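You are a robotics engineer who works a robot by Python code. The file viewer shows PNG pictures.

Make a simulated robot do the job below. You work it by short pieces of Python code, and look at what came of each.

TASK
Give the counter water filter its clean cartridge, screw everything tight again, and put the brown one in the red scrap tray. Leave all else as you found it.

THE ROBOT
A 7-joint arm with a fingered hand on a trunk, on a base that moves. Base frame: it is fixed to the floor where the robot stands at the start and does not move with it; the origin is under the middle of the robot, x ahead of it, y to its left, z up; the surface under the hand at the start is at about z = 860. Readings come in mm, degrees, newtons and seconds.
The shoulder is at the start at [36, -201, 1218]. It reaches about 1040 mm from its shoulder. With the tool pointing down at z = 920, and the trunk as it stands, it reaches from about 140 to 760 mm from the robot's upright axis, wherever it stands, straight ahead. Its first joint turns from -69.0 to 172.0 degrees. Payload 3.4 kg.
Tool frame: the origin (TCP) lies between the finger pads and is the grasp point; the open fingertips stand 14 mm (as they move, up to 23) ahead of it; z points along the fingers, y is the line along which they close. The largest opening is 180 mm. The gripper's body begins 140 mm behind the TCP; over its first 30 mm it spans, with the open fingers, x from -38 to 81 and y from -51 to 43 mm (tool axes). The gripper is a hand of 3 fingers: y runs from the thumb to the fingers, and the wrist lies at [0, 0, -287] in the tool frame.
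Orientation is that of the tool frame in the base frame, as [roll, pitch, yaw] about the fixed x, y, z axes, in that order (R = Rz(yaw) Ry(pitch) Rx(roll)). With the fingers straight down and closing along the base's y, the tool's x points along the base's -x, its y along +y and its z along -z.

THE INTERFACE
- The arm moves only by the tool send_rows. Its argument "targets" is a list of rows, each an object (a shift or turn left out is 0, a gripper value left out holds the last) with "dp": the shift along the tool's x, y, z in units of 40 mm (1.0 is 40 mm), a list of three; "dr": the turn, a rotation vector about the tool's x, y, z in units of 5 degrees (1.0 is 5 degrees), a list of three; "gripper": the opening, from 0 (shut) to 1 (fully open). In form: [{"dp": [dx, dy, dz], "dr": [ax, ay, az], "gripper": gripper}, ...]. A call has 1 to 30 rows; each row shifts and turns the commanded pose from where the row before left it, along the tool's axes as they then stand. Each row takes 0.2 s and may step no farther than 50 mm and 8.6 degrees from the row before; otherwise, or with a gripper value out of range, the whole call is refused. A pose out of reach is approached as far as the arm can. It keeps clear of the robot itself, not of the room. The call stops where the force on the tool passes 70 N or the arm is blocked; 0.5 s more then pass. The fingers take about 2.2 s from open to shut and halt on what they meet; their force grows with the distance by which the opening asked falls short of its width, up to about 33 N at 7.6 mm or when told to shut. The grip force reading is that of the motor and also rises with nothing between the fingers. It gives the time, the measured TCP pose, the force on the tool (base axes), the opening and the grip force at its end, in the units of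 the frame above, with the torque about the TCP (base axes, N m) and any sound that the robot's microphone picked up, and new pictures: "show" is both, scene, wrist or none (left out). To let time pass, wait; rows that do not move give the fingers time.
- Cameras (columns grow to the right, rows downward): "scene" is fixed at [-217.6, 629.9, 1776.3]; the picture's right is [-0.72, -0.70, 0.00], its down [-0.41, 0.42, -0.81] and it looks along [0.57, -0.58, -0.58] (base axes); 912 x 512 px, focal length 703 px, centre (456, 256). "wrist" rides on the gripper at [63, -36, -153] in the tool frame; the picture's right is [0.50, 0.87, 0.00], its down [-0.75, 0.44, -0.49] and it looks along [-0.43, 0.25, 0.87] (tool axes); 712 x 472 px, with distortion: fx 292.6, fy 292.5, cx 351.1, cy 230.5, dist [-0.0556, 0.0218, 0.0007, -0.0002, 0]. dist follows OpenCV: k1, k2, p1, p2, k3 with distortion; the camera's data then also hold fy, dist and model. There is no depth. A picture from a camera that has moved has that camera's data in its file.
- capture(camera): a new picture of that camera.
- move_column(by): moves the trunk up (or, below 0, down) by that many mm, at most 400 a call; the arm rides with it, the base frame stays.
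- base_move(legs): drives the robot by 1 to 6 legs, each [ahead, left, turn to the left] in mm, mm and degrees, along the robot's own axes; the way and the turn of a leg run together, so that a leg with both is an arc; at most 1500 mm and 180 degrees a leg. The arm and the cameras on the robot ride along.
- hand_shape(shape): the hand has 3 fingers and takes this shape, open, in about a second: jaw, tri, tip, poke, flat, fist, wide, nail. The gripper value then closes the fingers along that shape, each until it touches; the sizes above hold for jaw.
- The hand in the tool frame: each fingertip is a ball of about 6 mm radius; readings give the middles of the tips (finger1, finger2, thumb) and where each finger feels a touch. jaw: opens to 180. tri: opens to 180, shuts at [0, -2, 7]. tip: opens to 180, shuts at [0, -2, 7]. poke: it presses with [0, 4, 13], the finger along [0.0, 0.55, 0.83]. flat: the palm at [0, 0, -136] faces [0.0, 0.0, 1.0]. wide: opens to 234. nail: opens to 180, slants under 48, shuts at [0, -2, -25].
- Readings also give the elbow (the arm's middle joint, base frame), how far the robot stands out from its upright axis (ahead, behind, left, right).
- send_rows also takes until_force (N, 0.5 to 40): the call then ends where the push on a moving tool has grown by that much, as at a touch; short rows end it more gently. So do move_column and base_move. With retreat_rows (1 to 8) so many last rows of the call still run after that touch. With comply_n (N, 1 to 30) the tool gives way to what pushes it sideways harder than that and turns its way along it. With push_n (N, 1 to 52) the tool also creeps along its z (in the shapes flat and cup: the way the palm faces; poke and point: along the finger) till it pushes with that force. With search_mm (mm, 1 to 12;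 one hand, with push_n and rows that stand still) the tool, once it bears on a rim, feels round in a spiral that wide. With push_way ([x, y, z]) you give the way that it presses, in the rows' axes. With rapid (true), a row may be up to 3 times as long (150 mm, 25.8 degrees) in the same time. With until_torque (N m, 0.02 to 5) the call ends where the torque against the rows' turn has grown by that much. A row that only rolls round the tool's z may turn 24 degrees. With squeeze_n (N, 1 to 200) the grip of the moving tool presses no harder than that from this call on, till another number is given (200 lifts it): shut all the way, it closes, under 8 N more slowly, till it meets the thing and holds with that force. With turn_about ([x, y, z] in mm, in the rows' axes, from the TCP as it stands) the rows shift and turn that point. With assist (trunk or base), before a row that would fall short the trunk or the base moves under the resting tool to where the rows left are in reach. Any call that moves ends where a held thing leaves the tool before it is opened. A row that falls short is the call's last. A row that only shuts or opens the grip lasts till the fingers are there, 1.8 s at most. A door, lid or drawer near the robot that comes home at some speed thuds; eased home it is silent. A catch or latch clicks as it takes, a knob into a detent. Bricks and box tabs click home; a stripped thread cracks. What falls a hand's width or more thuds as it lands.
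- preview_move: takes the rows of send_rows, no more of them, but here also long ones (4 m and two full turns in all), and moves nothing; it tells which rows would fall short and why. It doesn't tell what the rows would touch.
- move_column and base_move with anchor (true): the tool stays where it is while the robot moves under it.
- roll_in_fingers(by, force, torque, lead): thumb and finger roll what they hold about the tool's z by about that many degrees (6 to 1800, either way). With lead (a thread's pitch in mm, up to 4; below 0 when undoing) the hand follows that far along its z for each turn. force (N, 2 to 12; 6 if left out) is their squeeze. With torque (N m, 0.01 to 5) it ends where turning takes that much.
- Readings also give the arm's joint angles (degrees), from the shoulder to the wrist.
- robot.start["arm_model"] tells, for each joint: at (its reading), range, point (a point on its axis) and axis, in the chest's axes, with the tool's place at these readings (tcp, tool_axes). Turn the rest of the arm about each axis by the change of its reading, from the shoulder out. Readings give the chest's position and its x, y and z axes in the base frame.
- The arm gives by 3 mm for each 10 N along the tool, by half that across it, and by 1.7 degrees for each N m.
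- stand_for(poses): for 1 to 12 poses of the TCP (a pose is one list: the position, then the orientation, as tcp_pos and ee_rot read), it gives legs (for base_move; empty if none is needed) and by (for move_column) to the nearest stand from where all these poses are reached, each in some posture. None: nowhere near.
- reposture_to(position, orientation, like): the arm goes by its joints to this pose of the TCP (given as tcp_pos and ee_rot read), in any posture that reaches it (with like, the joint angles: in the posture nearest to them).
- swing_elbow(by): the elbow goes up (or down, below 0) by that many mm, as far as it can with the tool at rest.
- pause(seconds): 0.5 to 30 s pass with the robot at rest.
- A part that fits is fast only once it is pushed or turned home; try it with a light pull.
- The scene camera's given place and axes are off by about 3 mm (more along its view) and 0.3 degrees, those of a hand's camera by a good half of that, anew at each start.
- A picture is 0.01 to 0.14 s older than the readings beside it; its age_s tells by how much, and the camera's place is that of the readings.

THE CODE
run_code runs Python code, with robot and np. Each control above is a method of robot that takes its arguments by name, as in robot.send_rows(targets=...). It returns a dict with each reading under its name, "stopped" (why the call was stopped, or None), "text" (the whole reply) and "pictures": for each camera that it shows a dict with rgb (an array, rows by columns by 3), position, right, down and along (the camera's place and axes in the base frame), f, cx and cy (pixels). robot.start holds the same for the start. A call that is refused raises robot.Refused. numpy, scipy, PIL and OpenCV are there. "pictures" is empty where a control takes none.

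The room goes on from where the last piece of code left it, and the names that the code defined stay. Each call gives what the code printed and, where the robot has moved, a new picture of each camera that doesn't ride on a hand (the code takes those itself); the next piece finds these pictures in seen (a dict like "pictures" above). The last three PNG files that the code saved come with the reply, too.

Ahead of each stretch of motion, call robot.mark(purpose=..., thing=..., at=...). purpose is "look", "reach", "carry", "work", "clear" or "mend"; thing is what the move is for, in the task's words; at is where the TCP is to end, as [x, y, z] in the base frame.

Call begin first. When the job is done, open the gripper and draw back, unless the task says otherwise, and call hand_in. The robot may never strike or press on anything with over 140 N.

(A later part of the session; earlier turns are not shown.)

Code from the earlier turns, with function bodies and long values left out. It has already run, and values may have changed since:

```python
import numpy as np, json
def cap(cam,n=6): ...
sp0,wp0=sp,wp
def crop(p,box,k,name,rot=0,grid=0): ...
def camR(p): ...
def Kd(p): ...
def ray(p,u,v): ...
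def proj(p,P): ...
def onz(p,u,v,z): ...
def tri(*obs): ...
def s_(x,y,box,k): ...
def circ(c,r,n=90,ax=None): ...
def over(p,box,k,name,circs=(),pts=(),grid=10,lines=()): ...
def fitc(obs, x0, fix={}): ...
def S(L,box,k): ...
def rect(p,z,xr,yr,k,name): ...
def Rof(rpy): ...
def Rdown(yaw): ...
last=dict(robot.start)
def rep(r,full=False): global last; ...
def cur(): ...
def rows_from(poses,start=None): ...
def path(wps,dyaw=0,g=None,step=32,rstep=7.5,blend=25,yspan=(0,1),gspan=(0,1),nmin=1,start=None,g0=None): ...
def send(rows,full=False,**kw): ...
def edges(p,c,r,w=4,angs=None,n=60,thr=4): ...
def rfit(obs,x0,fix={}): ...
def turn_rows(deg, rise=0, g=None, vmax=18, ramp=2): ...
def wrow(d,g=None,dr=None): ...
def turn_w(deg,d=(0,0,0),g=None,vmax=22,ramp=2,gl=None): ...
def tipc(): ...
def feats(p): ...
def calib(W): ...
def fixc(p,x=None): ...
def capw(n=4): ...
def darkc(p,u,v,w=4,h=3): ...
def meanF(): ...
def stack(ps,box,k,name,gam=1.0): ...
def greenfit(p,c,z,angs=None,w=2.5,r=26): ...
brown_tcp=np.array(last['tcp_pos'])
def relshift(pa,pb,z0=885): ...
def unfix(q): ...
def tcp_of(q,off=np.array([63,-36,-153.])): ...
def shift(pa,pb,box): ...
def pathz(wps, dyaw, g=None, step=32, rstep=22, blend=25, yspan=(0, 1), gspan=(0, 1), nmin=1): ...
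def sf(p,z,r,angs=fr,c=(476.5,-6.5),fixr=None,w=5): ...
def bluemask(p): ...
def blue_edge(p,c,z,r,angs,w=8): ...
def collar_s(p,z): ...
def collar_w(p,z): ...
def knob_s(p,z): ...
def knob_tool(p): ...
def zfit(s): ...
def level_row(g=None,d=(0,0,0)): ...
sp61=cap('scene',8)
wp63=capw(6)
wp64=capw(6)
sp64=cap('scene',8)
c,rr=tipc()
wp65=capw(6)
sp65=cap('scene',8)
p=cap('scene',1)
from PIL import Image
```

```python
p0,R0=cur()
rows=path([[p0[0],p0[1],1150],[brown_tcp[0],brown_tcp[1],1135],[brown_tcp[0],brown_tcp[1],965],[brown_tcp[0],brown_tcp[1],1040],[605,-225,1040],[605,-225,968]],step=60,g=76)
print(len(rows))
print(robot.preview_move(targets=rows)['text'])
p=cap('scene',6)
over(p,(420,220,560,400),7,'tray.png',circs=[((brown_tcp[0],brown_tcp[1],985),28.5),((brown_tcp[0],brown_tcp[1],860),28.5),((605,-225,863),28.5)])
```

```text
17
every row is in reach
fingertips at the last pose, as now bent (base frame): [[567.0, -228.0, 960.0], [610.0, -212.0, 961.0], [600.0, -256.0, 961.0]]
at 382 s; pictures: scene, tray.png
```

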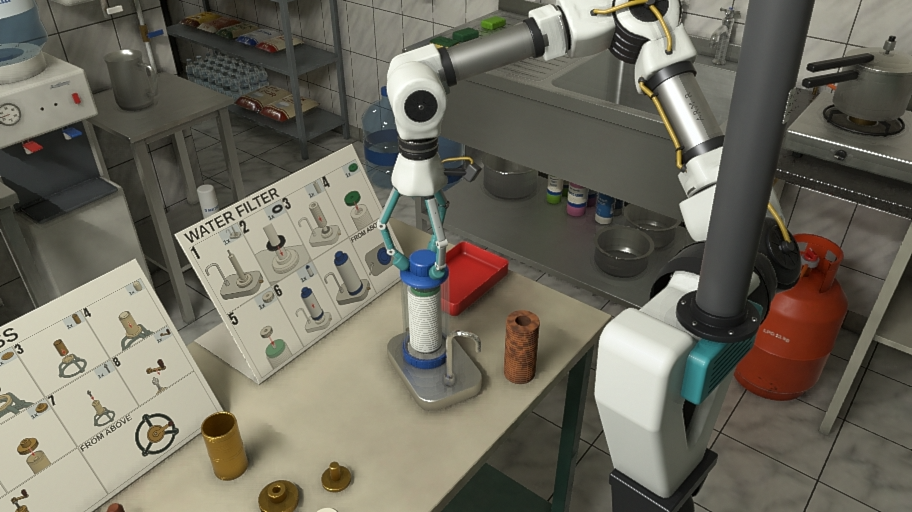

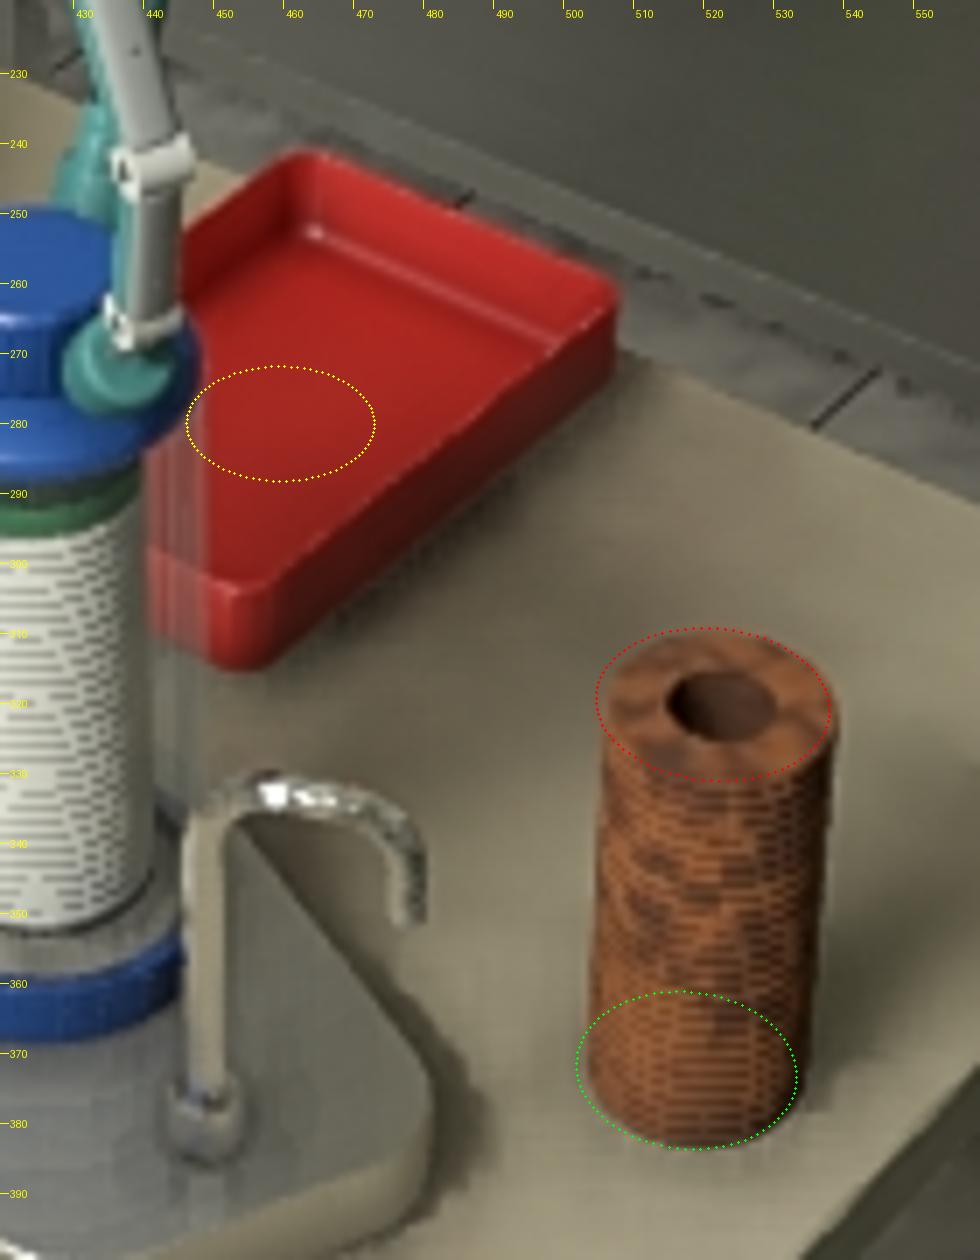

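```python
p0,R0=cur()
robot.mark(purpose='clear',thing='filter housing',at=[round(p0[0]),round(p0[1]),1140])
r=send([{'gripper':64/180}])
p0,R0=cur()
bx,by=brown_tcp[0],brown_tcp[1]
robot.mark(purpose='reach',thing='brown cartridge',at=[round(bx),round(by),965])
rows=path([[480.5,-4,1145],[405,-58,1137],[bx,by,1075],[bx,by,1012]],g=76,step=32,blend=25,gspan=(0.1,0.7))
print(len(rows))
r=send(rows)
w=capw(4)
print(tcp_of(w))
over(w,(200,100,500,400),3,'w_brown.png',circs=[((bx,by,985),28.5),((bx,by,985),13)])
Image.fromarray(w['rgb']).save('w_full.png')
```

```text
stop: None | tcp [481.1, -3.9, 1094.8] [179.9, 0.3, -169.4] | F [0.5, -0.1, 0.4] M [-0.03, 0.03, -0.04] | open 64.4 gf 0.1 | q [136.8, 20.8, -124.1, 94.8, -49.9, 75.0, 135.5]
    mean force: [0.72, -0.4, 0.33]
    fingertips: [[32.5, 18.7, 8.0], [-32.8, 19.9, 6.8], [0.2, -38.7, 7.1]]
    joints allow a turn about the tool's z of: [50.0, -320.0]
12
stop: None | tcp [340.8, -104.4, 1010.8] [179.9, -0.1, -169.5] | F [0.7, 0.0, 0.1] M [0.01, 0.04, -0.03] | open 75.3 gf 0.2 | q [141.3, 38.5, -130.3, 128.1, -63.1, 65.3, 149.6]
    fingertips: [[39.2, 21.9, 8.1], [-37.9, 22.1, 6.6], [0.3, -44.1, 7.7]]
    joints allow a turn about the tool's z of: [30.0, -330.0]
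(array([ 340.17, -104.68, 1012.01]), array([ 179.83,   -0.01, -169.49]))
at 387 s; pictures: scene, w_brown.png, w_full.png
```

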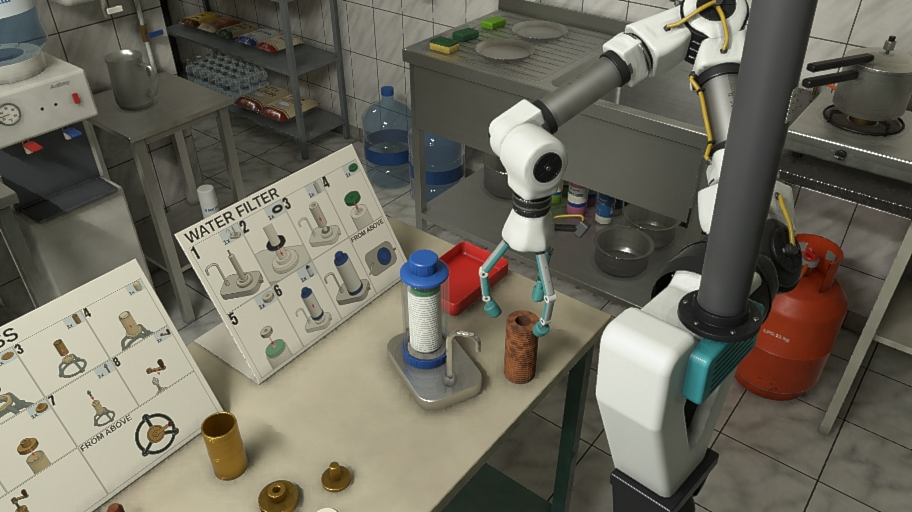

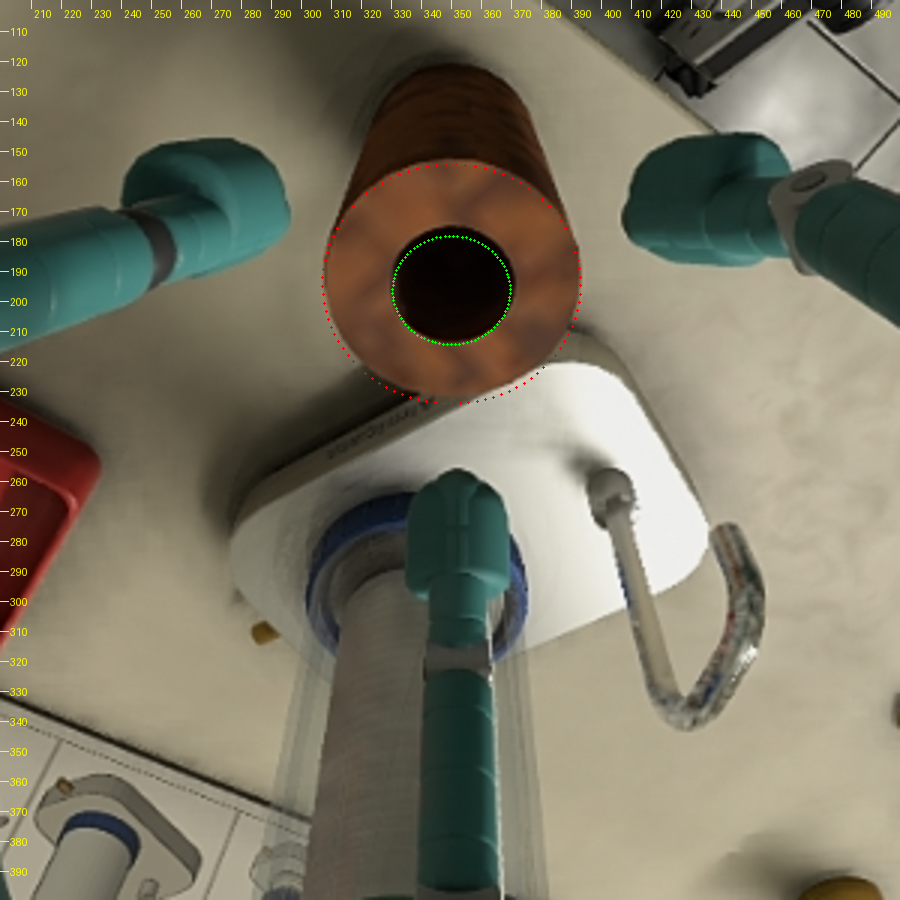

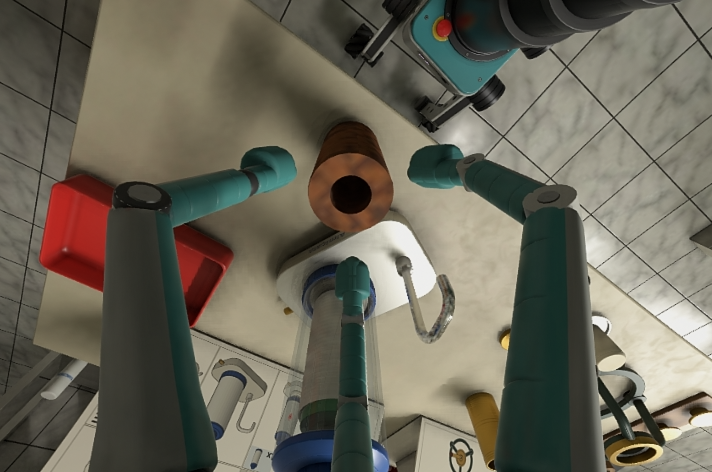

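```python
ps=cap('scene',4)
# tray corners: scene + wrist
for nm,(u,v) in dict(near_left=(453,304),near_right=(507.5,261),far_right=(463,241.5)).items():
    print(nm,[np.round(onz(ps,u,v,z),0) for z in (890,900)])
for nm,(u,v) in dict(near_left=(231,254),near_right=(62,177),far_right=(41,263),far_left=(192,325)).items():
    print('w',nm,[np.round(onz(w,u,v,z),0) for z in (890,900)])
p0,R0=cur()
rows=path([[340.5,-104.2,965]],step=18)
r=send(rows,until_force=4)
if not r['stopped']:
    r=send([{'gripper':49.5/180},{'gripper':49.5/180}],full=True)
```

```text
near_left [array([ 536., -135.,  890.]), array([ 527., -126.,  900.])]
near_right [array([ 553., -319.,  890.]), array([ 545., -308.,  900.])]
far_right [array([ 672., -306.,  890.]), array([ 662., -295.,  900.])]
w near_left [array([ 513., -136.,  890.]), array([ 505., -137.,  900.])]
w near_right [array([ 542., -314.,  890.]), array([ 533., -308.,  900.])]
w far_right [array([ 674., -305.,  890.]), array([ 660., -299.,  900.])]
w far_left [array([ 651., -121.,  890.]), array([ 638., -122.,  900.])]
stop: None | tcp [342.1, -102.9, 965.0] [179.9, -0.2, -169.5] | F [-0.3, 0.6, 0.0] M [0.02, 0.02, 0.01] | open 75.3 gf 0.1 | q [136.1, 36.7, -132.1, 128.9, -69.3, 60.8, 153.4]
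    fingertips: [[39.2, 21.9, 8.1], [-37.9, 22.1, 6.6], [0.3, -44.1, 7.7]]
    joints allow a turn about the tool's z of: [20.0, -330.0]
clock: 391.5
tcp_pos: [342.1, -102.9, 964.6]
ee_rot: [179.9, -0.2, -169.5]
contact_force: [0.6, 0.1, 0.1]
mean force: [0.01, 0.12, -0.07]
moment: [-0.01, 0.01, 0.0]
opening: 54.2
gripper_force: 20.0
shape: jaw
fingertips: [[27.7, 15.9, 5.6], [-26.7, 16.1, 7.4], [0.4, -31.9, 6.2]]
touch: [[24.8, 13.2, 6.1], [-23.9, 14.4, 7.5], [0.5, -28.8, 6.3]]
joint angles: [136.1, 36.7, -132.1, 128.9, -69.4, 60.8, 153.4]
elbow: [288.7, -411.5, 1419.4]
joints allow a turn about the tool's z of: [20.0, -330.0]
trunk travel left (down, up): [-321.0, 221.0]
robot x, y, heading: [2.0, -0.7, 0.1]
stands out: [455.0, 256.0, 239.0, 500.0]
chest position: [18.9, -4.6, 1214.2]
chest axes: [[0.9984, 0.0002, -0.0572], [0.0, 1.0, 0.0037], [0.0572, -0.0037, 0.9984]]
at 392 s; pictures: scene
```

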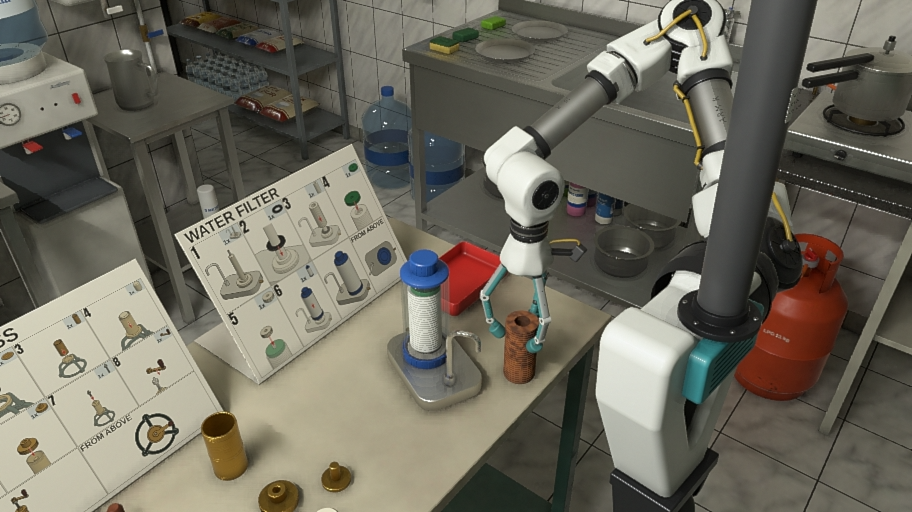

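```python
tx,ty=597,-222
rows=path([[342,-106,1015],[440,-190,1035],[tx,ty,1030],[tx,ty,982]],step=30,blend=35)
pv=robot.preview_move(targets=rows)['text']; print(len(rows),pv)
if pv.startswith('every row'):
    robot.mark(purpose='carry',thing='brown cartridge to the red scrap tray',at=[tx,ty,968])
    r=send(rows)
    w=capw(4)
    Image.fromarray(w['rgb']).resize((1424,944),Image.LANCZOS).save('w_full.png')
    ps=cap('scene',4)
    over(ps,(400,170,560,340),6,'tray.png',circs=[((tx,ty,863),28.5)])
```

```text
16 every row is in reach
fingertips at the last pose, as now bent (base frame): [[567.0, -211.0, 978.0], [620.0, -201.0, 977.0], [602.0, -252.0, 978.0]]
stop: None | tcp [597.1, -221.8, 985.5] [-179.9, 0.1, -169.3] | F [0.4, 0.3, -0.7] M [-0.02, 0.0, 0.0] | open 54.2 gf 19.4 | q [119.5, 41.8, -122.8, 82.7, -69.1, 78.8, 112.5]
    fingertips: [[27.7, 15.9, 5.6], [-27.5, 16.1, 5.7], [0.4, -31.9, 6.2]]
    touch: [[23.3, 13.6, 5.9], [-24.4, 15.7, 6.2], [1.1, -28.4, 5.9]]
    joints allow a turn about the tool's z of: [60.0, -280.0]
at 395 s; pictures: scene, w_full.png, tray.png
```

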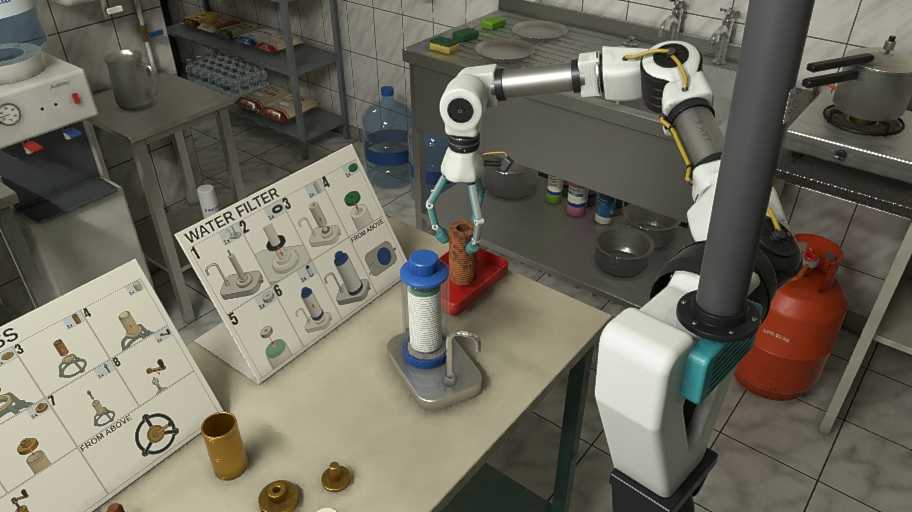

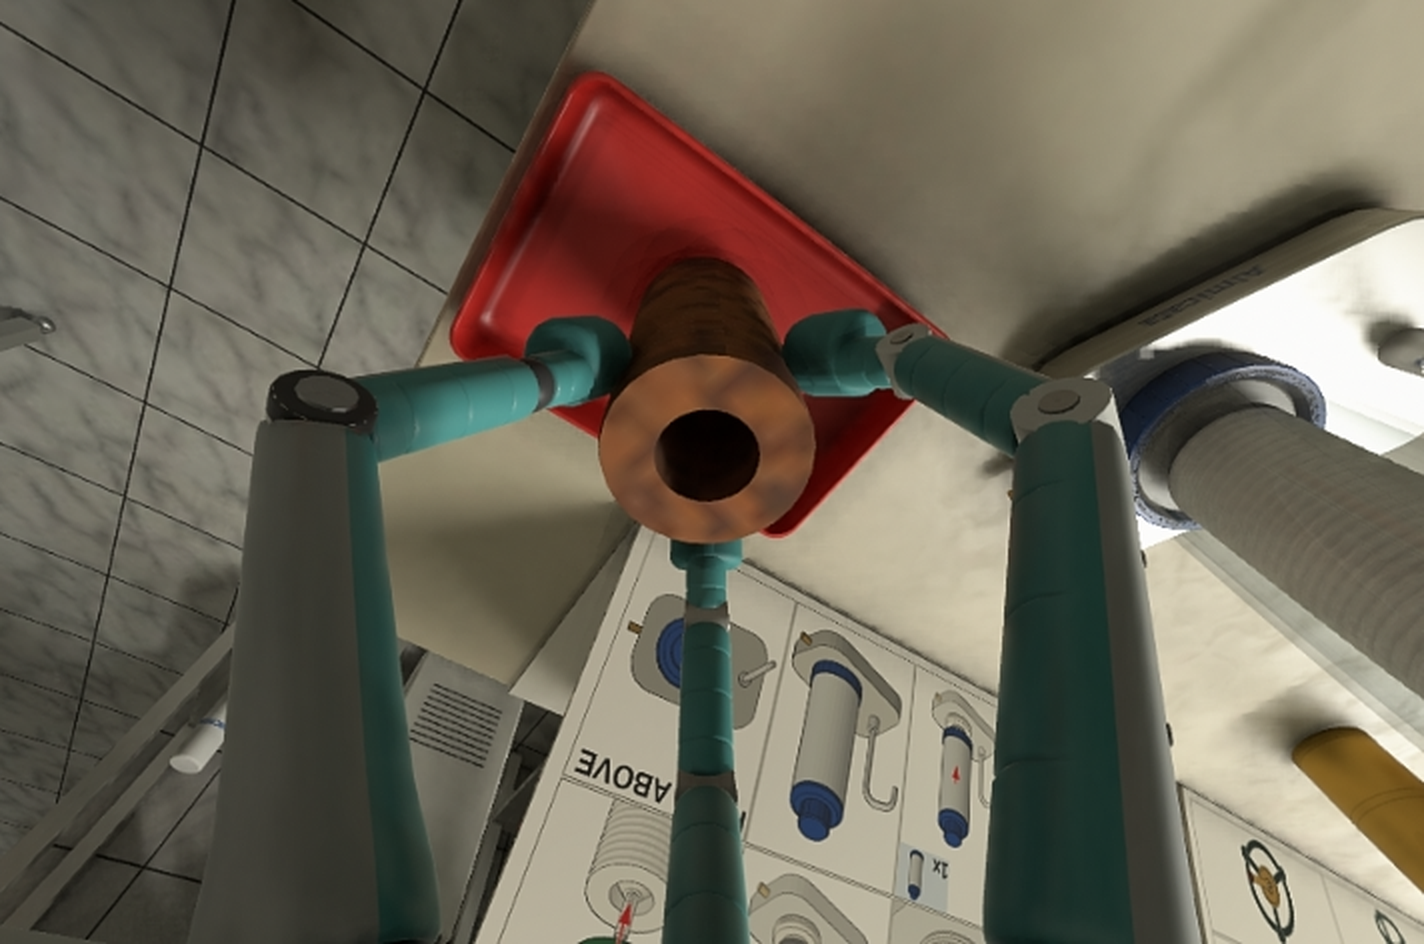

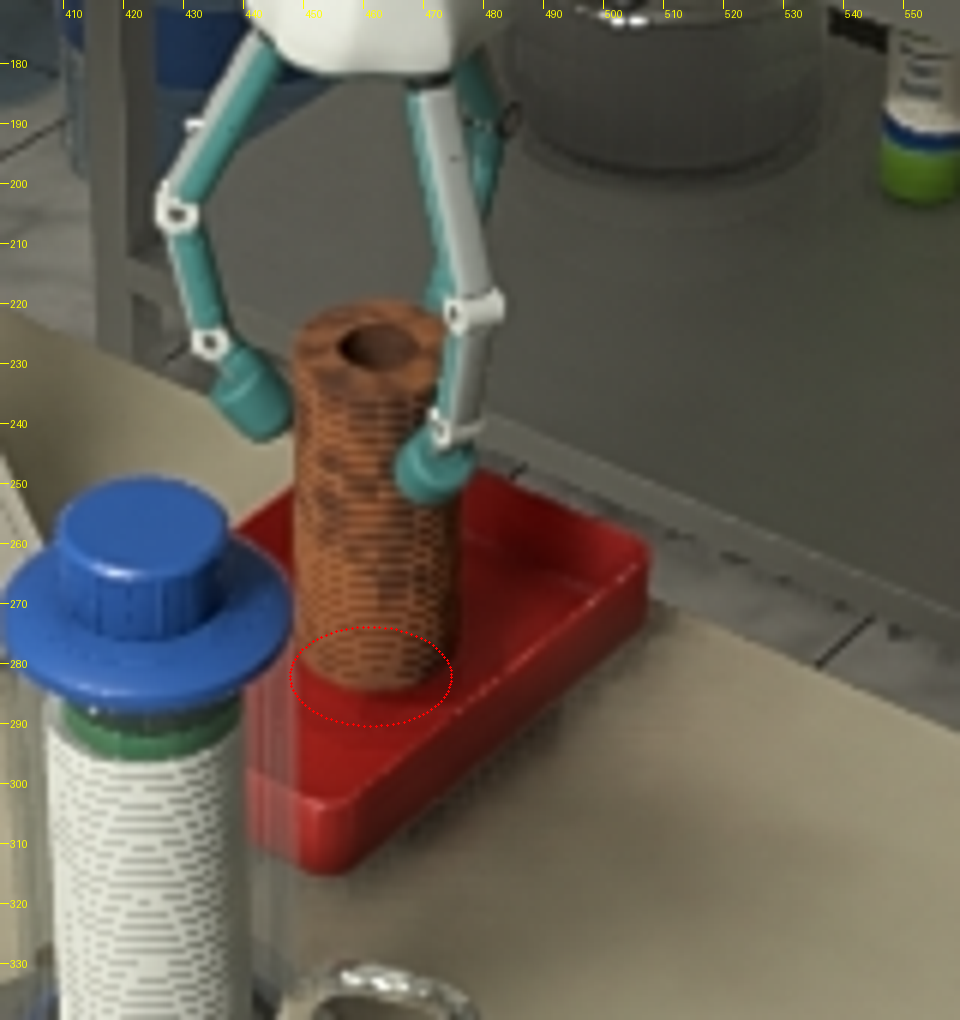

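```python
rows=[wrow([0,0,-d]) for d in (5,5,4,3,2,2,2,2,2)]
r=send(rows,until_force=2.5)
w=capw(4)
print(tcp_of(w))
Image.fromarray(w['rgb']).save('w_full.png')
```

```text
stop: stopped in row 6: the force on the tool changed by as much as was asked; the commanded pose now lies on the row's line, as far along as the tool got | tcp [596.3, -221.6, 969.0] [-179.9, 0.1, -169.3] | F [0.7, 0.3, -0.4] M [-0.03, -0.01, 0.0] | open 54.2 gf 20.2 | q [118.2, 42.0, -122.9, 83.0, -69.9, 77.5, 112.9]
    fingertips: [[27.7, 15.9, 5.6], [-27.5, 16.1, 5.7], [0.4, -31.9, 6.2]]
    touch: [[23.9, 13.6, 6.1], [-23.8, 14.4, 6.0], [-0.9, -27.2, 6.1]]
    joints allow a turn about the tool's z of: [60.0, -280.0]
    stopped in row 6: the force on the tool changed by as much as was asked; the commanded pose now lies on the row's line, as far along as the tool got
(array([ 596.  , -221.55,  968.72]), array([-179.91,    0.16, -169.45]))
at 397 s; pictures: scene, w_full.png
```

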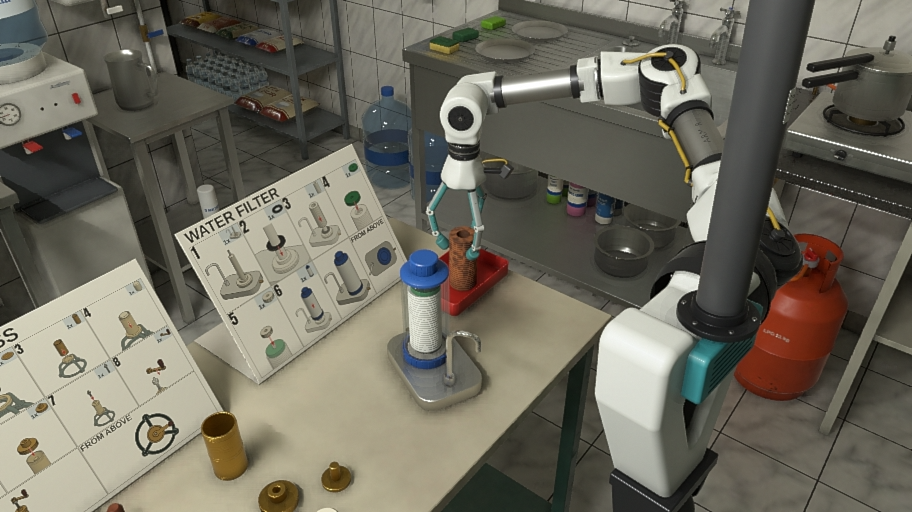

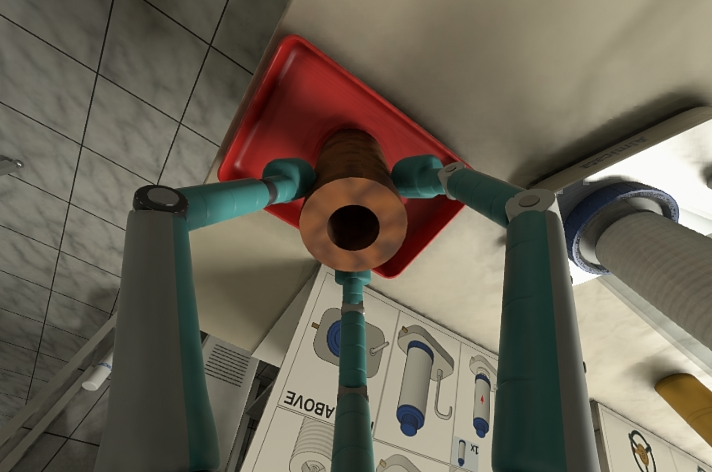

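```python
robot.mark(purpose='clear',thing='brown cartridge',at=[520,-250,1140])
r=send([{'gripper':76/180}])
rows=path([[596.5,-221.7,1070],[520,-250,1140]],g=120,step=32,blend=35,gspan=(0.2,0.9))
r=send(rows)
w=capw(4)
Image.fromarray(w['rgb']).resize((1424,944),Image.LANCZOS).save('w_full.png')
ps=cap('scene',6)
crop(ps,(360,200,560,420),5,'final_crop.png')
s0=robot.start['pictures']['scene']
a=np.asarray(s0['rgb']); b=ps['rgb']
Image.fromarray(np.vstack([a[130:512,0:700],b[130:512,0:700]])).resize((1400,1528),Image.LANCZOS).save('cmp.png')
```

```text
stop: None | tcp [597.9, -221.5, 967.9] [-179.9, 0.1, -169.3] | F [0.4, -0.2, -0.1] M [-0.01, 0.0, 0.01] | open 75.3 gf 0.1 | q [118.2, 42.0, -122.9, 82.9, -70.0, 77.4, 112.8]
    mean force: [0.07, -0.1, 0.02]
    fingertips: [[37.9, 22.0, 7.5], [-37.7, 22.0, 6.4], [-0.1, -44.4, 6.6]]
    joints allow a turn about the tool's z of: [60.0, -280.0]
stop: None | tcp [519.5, -251.0, 1140.9] [-179.9, 0.1, -169.3] | F [0.4, -0.2, 0.2] M [0.04, -0.01, 0.0] | open 117.9 gf 0.1 | q [135.0, 49.8, -117.9, 90.3, -64.9, 95.5, 114.5]
    fingertips: [[57.0, 32.6, 7.0], [-57.0, 34.0, 7.0], [-0.7, -67.0, 6.9]]
    joints allow a turn about the tool's z of: [60.0, -290.0]
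at 401 s; pictures: scene, w_full.png, final_crop.png, cmp.png
```

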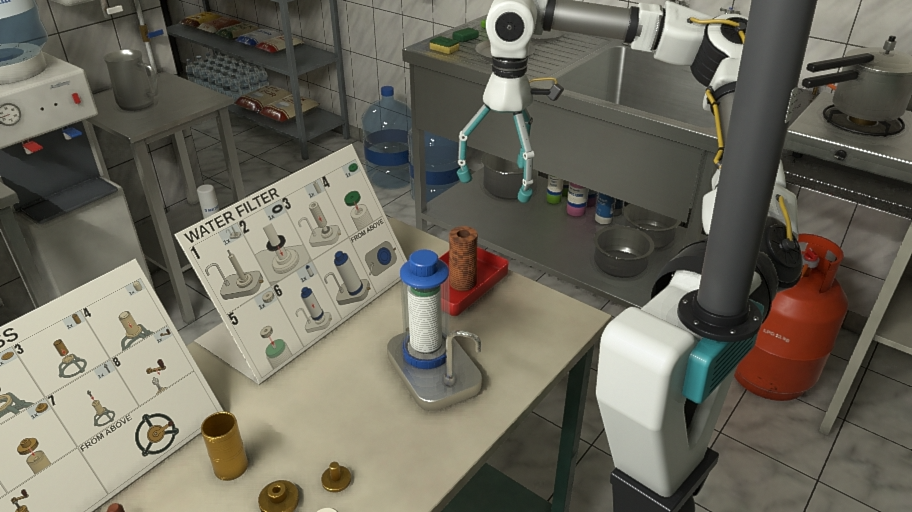

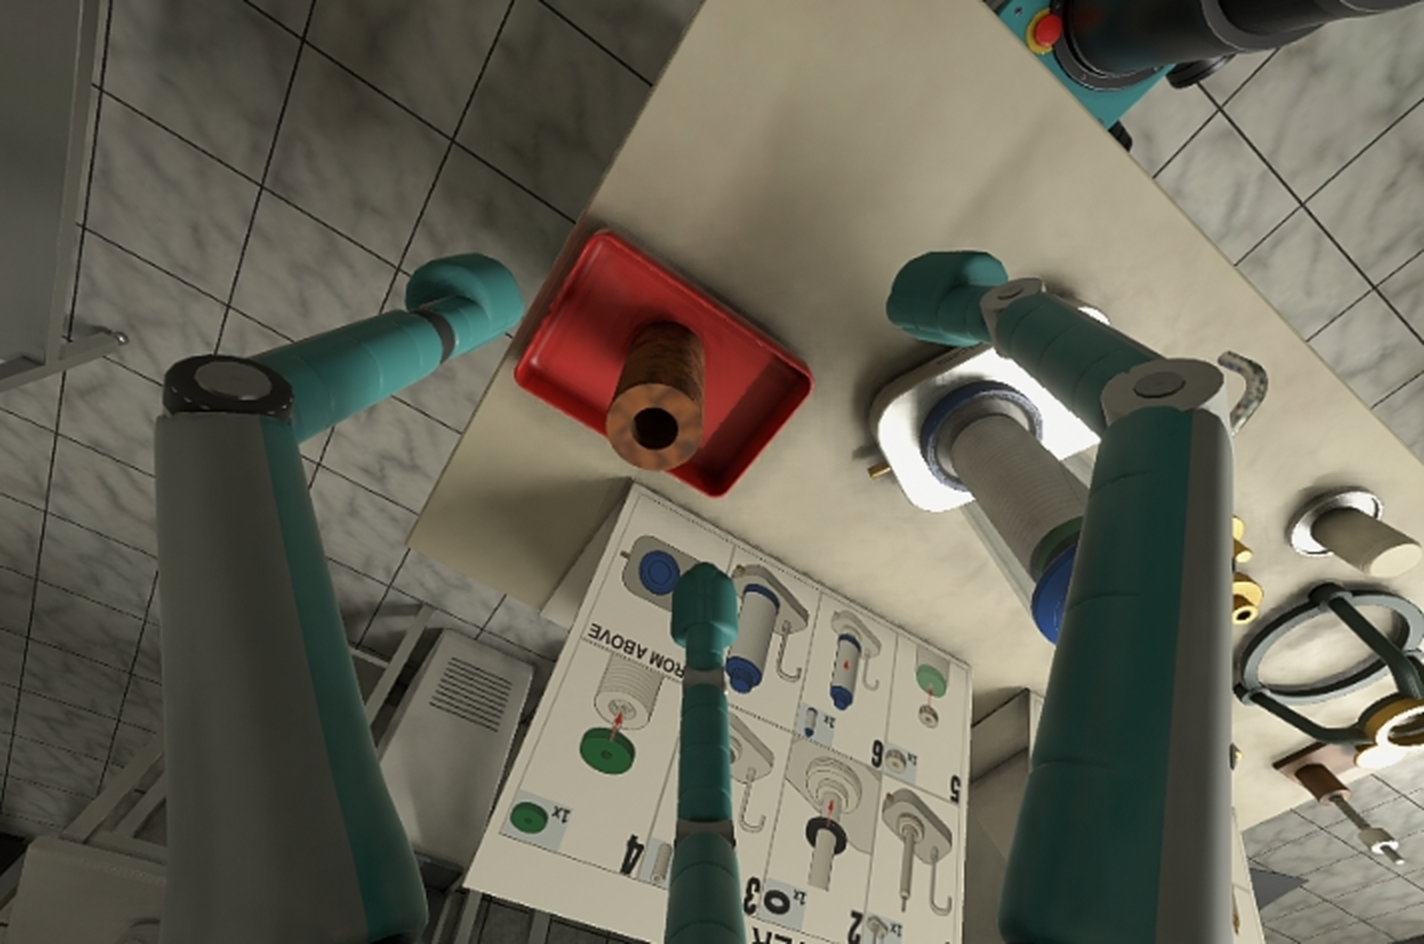

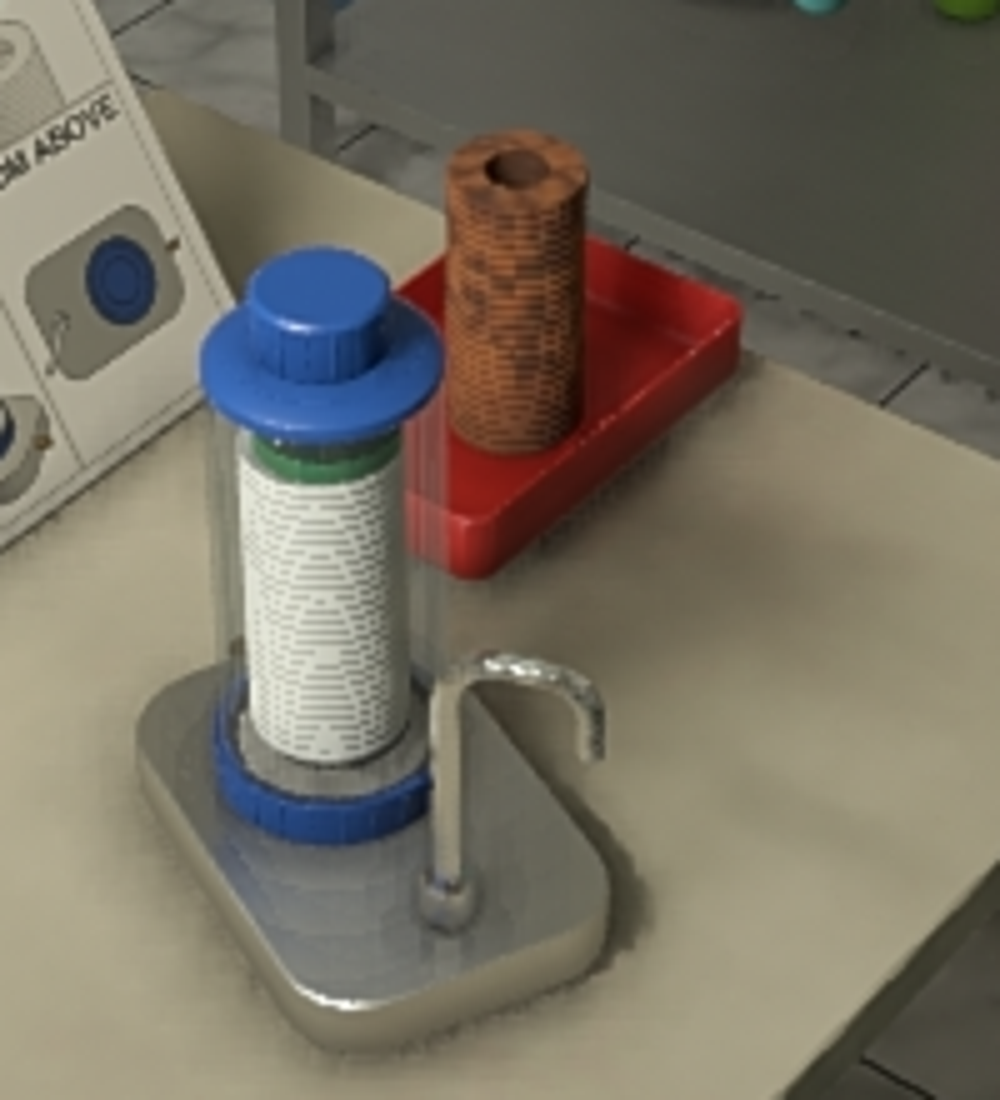

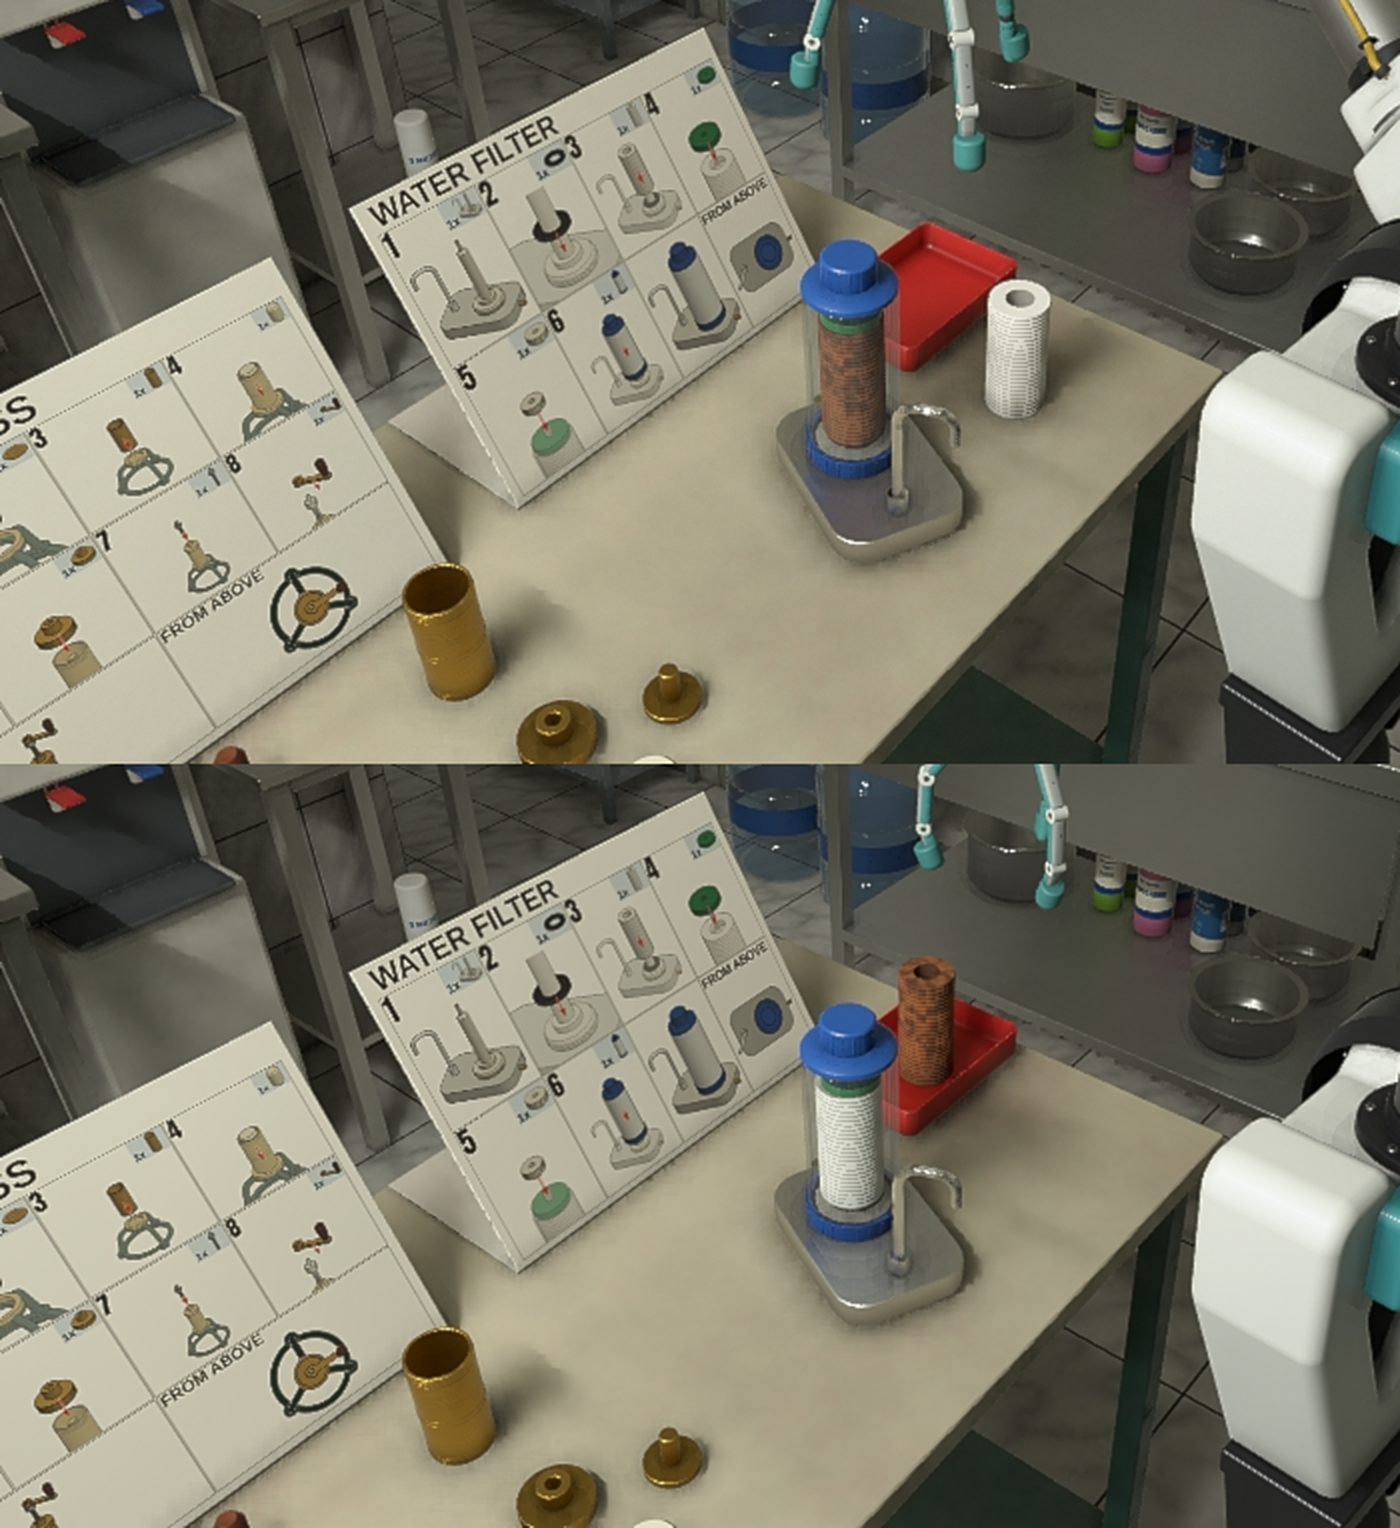

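Request:
hand_in()

```text
Handed in.
```

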